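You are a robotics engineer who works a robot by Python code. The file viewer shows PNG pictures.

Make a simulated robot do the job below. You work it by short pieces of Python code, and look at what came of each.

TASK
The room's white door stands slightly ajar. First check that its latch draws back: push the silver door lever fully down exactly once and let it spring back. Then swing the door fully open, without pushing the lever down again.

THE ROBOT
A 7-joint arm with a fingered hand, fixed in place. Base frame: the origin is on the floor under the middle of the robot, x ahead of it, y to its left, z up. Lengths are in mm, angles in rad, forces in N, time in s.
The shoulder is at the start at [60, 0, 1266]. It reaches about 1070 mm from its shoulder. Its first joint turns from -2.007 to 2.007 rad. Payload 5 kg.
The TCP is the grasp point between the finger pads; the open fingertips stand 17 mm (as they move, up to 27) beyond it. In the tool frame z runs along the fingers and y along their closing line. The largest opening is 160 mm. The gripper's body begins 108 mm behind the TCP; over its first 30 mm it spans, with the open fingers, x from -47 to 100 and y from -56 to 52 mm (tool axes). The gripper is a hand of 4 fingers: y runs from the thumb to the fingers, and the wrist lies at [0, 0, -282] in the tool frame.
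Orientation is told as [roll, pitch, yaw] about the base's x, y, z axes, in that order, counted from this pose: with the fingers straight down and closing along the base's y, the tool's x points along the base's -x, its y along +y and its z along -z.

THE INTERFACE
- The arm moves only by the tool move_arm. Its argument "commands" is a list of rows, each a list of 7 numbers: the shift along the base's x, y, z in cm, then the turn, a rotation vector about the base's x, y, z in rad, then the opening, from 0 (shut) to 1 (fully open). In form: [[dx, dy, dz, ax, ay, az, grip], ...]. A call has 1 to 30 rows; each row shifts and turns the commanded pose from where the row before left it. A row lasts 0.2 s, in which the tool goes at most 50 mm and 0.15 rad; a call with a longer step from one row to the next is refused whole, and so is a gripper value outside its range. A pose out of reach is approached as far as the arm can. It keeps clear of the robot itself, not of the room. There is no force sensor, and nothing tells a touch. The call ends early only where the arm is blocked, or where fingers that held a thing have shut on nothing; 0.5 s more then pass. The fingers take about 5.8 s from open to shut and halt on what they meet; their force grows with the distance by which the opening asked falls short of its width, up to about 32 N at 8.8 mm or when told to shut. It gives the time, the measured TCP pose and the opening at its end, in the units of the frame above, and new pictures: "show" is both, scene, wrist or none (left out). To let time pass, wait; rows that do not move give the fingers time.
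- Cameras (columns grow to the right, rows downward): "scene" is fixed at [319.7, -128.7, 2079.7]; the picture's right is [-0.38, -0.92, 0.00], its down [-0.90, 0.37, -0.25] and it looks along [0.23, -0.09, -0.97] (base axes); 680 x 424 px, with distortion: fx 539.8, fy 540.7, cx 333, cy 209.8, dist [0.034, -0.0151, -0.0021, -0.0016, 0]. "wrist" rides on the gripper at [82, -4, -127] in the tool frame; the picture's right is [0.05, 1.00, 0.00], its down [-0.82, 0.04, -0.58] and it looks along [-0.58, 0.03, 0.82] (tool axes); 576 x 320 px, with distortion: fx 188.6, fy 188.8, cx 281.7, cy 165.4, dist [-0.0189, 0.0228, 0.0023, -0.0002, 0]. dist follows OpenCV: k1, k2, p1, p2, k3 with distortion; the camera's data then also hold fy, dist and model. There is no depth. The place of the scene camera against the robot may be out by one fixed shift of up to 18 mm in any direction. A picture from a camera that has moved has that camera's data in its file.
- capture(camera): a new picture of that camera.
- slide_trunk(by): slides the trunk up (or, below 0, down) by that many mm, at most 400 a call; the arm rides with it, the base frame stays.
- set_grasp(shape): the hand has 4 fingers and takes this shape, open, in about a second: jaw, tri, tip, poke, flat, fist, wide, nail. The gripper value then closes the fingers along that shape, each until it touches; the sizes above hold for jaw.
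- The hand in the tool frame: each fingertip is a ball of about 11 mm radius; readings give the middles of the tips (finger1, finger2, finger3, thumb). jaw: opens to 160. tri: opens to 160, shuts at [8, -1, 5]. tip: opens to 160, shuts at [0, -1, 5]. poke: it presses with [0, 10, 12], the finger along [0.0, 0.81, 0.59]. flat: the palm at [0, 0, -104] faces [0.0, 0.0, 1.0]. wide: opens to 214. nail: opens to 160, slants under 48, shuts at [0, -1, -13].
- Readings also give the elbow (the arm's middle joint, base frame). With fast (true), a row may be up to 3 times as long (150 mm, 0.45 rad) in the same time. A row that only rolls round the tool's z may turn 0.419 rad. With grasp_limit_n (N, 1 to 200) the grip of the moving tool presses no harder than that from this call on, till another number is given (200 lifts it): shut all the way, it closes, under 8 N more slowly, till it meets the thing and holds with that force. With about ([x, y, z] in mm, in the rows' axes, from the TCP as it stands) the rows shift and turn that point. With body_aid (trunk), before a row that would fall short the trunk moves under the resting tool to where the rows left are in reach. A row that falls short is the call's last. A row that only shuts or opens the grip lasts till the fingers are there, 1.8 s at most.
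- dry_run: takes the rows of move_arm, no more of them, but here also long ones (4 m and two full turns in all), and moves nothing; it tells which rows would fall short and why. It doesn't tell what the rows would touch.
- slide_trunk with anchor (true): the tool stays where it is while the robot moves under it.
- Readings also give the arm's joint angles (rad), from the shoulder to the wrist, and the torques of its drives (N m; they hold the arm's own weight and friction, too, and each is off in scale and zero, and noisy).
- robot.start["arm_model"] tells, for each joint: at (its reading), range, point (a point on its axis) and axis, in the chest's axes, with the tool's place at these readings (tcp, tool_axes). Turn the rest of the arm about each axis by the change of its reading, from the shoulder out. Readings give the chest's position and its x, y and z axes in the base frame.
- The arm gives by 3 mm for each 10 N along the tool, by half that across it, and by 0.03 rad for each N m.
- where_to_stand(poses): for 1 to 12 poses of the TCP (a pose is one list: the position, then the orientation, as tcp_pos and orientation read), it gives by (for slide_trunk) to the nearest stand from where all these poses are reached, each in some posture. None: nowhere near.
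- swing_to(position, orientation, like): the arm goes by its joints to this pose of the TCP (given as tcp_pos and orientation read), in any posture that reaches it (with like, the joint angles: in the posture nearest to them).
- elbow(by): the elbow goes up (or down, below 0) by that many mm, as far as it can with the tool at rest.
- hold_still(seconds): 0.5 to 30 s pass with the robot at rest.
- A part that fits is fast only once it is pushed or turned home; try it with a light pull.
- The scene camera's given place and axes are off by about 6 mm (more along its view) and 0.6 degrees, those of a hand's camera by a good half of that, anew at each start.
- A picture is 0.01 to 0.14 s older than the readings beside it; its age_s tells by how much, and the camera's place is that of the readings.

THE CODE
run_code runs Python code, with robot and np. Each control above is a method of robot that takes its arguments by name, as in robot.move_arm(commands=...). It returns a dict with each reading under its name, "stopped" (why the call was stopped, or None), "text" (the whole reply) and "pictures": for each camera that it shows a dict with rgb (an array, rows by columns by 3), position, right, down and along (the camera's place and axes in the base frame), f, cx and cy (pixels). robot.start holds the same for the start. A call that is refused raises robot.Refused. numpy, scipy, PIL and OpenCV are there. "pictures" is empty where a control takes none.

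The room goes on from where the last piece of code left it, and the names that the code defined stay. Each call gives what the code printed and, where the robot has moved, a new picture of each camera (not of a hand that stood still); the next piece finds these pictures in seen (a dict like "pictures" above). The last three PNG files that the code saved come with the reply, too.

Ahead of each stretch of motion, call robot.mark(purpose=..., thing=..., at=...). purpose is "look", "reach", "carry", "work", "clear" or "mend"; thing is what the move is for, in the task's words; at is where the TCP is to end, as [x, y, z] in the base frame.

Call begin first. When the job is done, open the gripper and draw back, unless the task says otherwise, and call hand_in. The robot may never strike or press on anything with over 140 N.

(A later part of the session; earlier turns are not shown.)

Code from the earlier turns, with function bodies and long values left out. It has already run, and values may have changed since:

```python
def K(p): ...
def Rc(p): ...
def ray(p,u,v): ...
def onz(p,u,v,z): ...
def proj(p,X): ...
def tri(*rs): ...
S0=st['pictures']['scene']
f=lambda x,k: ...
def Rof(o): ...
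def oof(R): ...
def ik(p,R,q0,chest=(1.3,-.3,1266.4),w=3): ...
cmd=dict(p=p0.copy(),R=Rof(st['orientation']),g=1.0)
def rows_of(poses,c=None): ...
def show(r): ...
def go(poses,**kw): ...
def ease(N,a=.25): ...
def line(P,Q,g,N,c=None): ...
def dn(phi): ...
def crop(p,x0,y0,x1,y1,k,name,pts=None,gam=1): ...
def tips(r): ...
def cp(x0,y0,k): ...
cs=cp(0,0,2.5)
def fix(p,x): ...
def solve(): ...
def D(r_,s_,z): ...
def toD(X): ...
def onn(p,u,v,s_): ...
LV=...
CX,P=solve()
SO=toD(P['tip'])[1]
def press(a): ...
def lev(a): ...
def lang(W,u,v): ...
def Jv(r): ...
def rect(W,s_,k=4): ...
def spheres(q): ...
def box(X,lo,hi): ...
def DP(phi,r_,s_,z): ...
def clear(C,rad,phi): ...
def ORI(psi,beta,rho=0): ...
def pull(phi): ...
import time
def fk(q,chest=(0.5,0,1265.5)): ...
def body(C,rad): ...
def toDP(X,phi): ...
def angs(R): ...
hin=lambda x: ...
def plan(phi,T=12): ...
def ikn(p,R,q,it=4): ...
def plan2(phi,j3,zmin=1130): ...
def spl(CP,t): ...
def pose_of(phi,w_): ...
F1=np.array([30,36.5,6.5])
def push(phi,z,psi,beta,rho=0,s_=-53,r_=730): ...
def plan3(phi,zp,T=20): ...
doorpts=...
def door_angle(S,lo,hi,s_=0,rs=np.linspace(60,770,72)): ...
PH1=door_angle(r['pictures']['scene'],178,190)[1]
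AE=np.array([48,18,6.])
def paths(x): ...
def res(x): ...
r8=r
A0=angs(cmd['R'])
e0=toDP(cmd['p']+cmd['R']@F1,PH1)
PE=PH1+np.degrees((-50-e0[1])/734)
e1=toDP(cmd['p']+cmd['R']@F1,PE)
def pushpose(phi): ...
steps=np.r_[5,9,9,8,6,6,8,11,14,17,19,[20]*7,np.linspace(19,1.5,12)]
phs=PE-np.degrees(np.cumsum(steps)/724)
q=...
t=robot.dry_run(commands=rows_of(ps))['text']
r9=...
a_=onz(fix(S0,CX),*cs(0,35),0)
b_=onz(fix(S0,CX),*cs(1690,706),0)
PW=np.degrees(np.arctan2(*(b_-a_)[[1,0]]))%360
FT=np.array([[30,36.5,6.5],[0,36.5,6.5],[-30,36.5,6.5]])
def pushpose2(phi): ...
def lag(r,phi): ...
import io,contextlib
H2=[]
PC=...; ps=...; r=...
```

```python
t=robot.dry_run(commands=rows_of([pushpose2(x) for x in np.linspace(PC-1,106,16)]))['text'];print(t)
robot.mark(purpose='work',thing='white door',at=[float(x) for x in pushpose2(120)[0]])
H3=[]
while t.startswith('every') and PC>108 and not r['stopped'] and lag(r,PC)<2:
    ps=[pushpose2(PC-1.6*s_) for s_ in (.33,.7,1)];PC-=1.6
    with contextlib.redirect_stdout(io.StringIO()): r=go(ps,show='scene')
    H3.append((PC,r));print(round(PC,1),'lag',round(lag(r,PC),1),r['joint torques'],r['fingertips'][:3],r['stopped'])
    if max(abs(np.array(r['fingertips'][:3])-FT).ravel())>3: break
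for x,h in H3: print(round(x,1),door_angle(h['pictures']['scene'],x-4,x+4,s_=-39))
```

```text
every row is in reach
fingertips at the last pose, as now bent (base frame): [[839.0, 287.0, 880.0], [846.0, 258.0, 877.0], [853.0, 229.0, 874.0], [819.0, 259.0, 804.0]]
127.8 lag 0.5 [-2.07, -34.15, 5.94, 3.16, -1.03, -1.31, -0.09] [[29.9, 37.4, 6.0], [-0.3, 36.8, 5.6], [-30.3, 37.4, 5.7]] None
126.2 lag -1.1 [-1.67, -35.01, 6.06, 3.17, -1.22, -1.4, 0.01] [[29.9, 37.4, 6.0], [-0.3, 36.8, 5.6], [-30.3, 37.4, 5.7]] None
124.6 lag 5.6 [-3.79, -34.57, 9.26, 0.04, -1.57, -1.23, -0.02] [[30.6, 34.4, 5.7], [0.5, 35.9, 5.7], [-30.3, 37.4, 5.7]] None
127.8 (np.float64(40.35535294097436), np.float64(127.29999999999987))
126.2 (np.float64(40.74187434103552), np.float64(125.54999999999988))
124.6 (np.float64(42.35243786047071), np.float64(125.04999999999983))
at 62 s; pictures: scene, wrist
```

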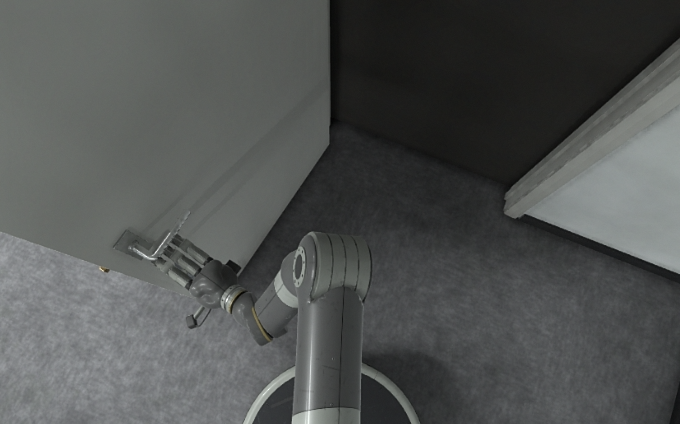

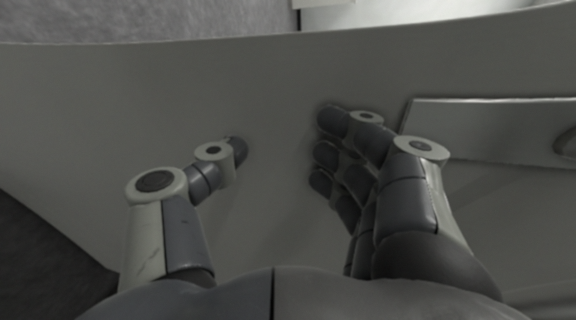

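```python
n_=dn(125)[1];pe=cmd['p']-n_*160
ps=[(cmd['p']+(pe-cmd['p'])*s_,cmd['R'].copy(),.33+.67*min(1,max(0,(i-3)/18))) for i,s_ in enumerate(ease(22,.35))]
t=robot.dry_run(commands=rows_of(ps))['text'];print(t)
if t.startswith('every'):
    robot.mark(purpose='clear',thing='white door',at=[float(x) for x in pe])
    r=go(ps,show='both')
    print('open by',PW-door_angle(r['pictures']['scene'],120,132,s_=-39)[1])
    time.sleep(2);c_=robot.capture(camera='scene');Sf=c_['pictures']['scene'];pf=door_angle(Sf,120,132,s_=-39)[1];print('later',c_.get('time'),PW-pf)
    crop(fix(Sf,CX),70,170,290,320,6,'a.png',[DP(pf,toD(x)[0],-39-SO,x[2]) for x in LV],1.4)
```

```text
every row is in reach
fingertips at the last pose, as now bent (base frame): [[503.0, 79.0, 878.0], [520.0, 55.0, 876.0], [536.0, 30.0, 874.0], [495.0, 47.0, 804.0]]
stopped None
time 67.0
tcp_pos [505.5, 47.6, 844.5]
orientation [1.254, 0.1, -0.999]
grip_width 159.9
fingertips [[29.6, 90.9, 7.3], [-0.4, 91.5, 5.9], [-30.3, 91.3, 7.3], [0.4, -92.1, 4.3]]
joint angles [0.693, 1.403, 0.168, 2.222, -0.618, -1.543, 0.026]
joint torques [-1.74, -31.11, 4.2, 7.12, -1.51, -1.35, -0.04]
elbow [363.3, -241.9, 1290.6]
chest position [-0.1, -0.1, 1267.0]
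err [ 1.816 -0.204  0.675] [-0.     0.001  0.   ]
open by 100.01308681610494
later None 100.01308681610494
at 67 s; pictures: scene, wrist, a.png
```

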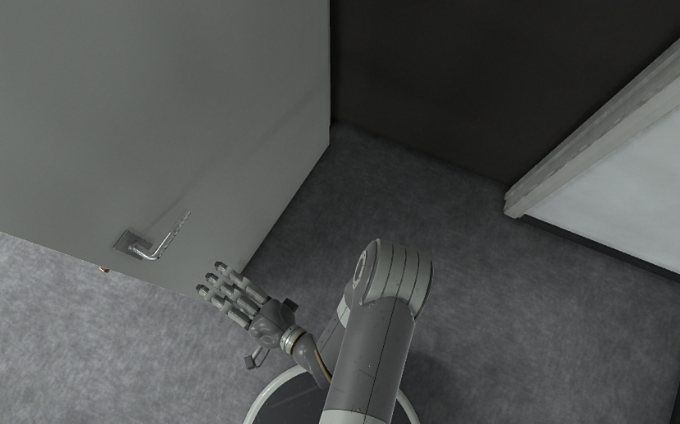

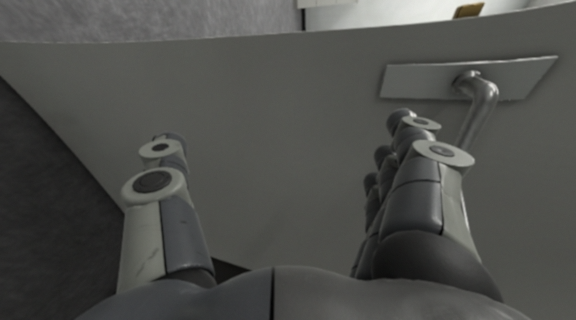

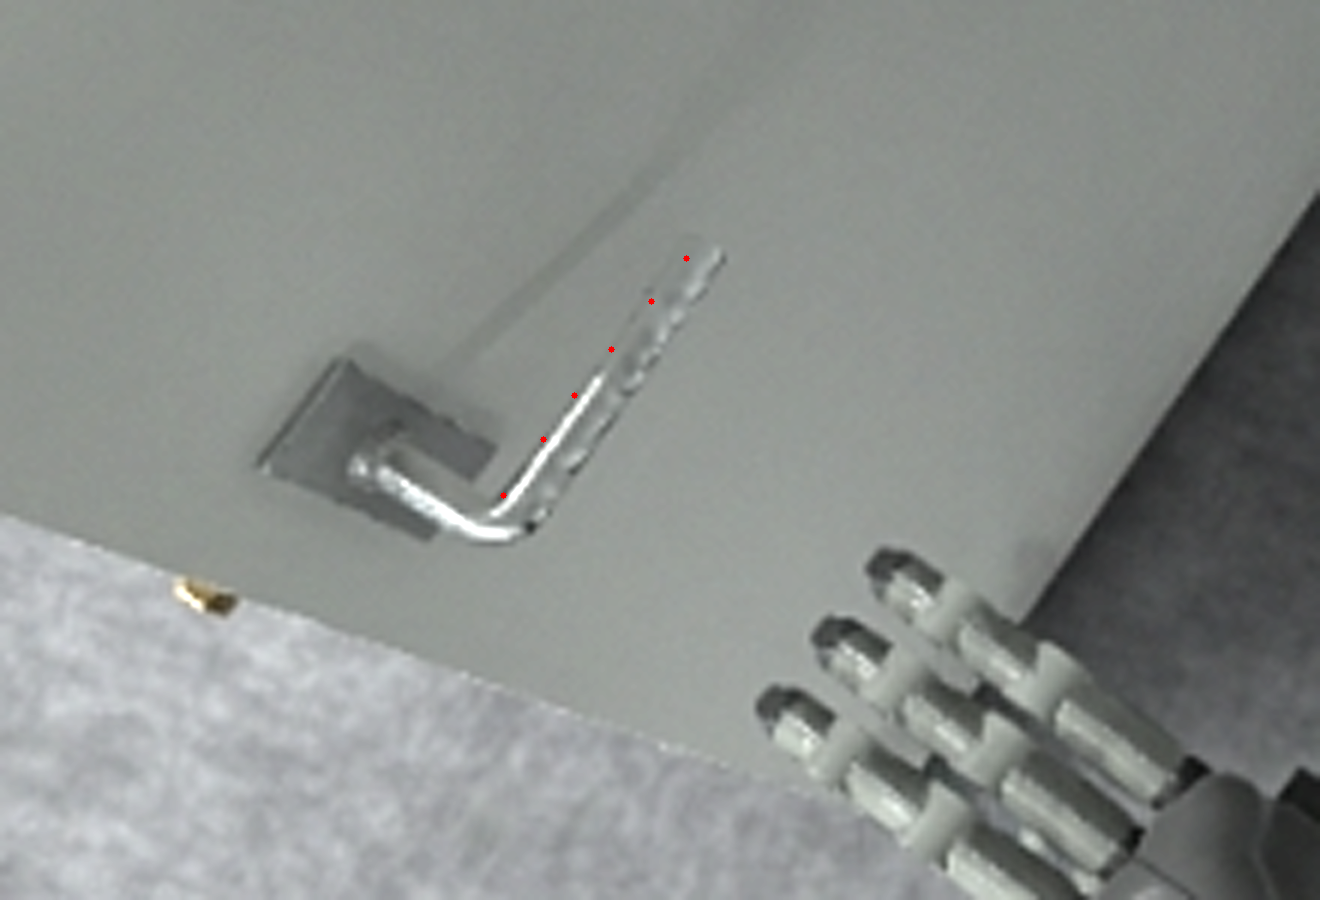

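Request:
hand_in()

```text
Handed in.
```

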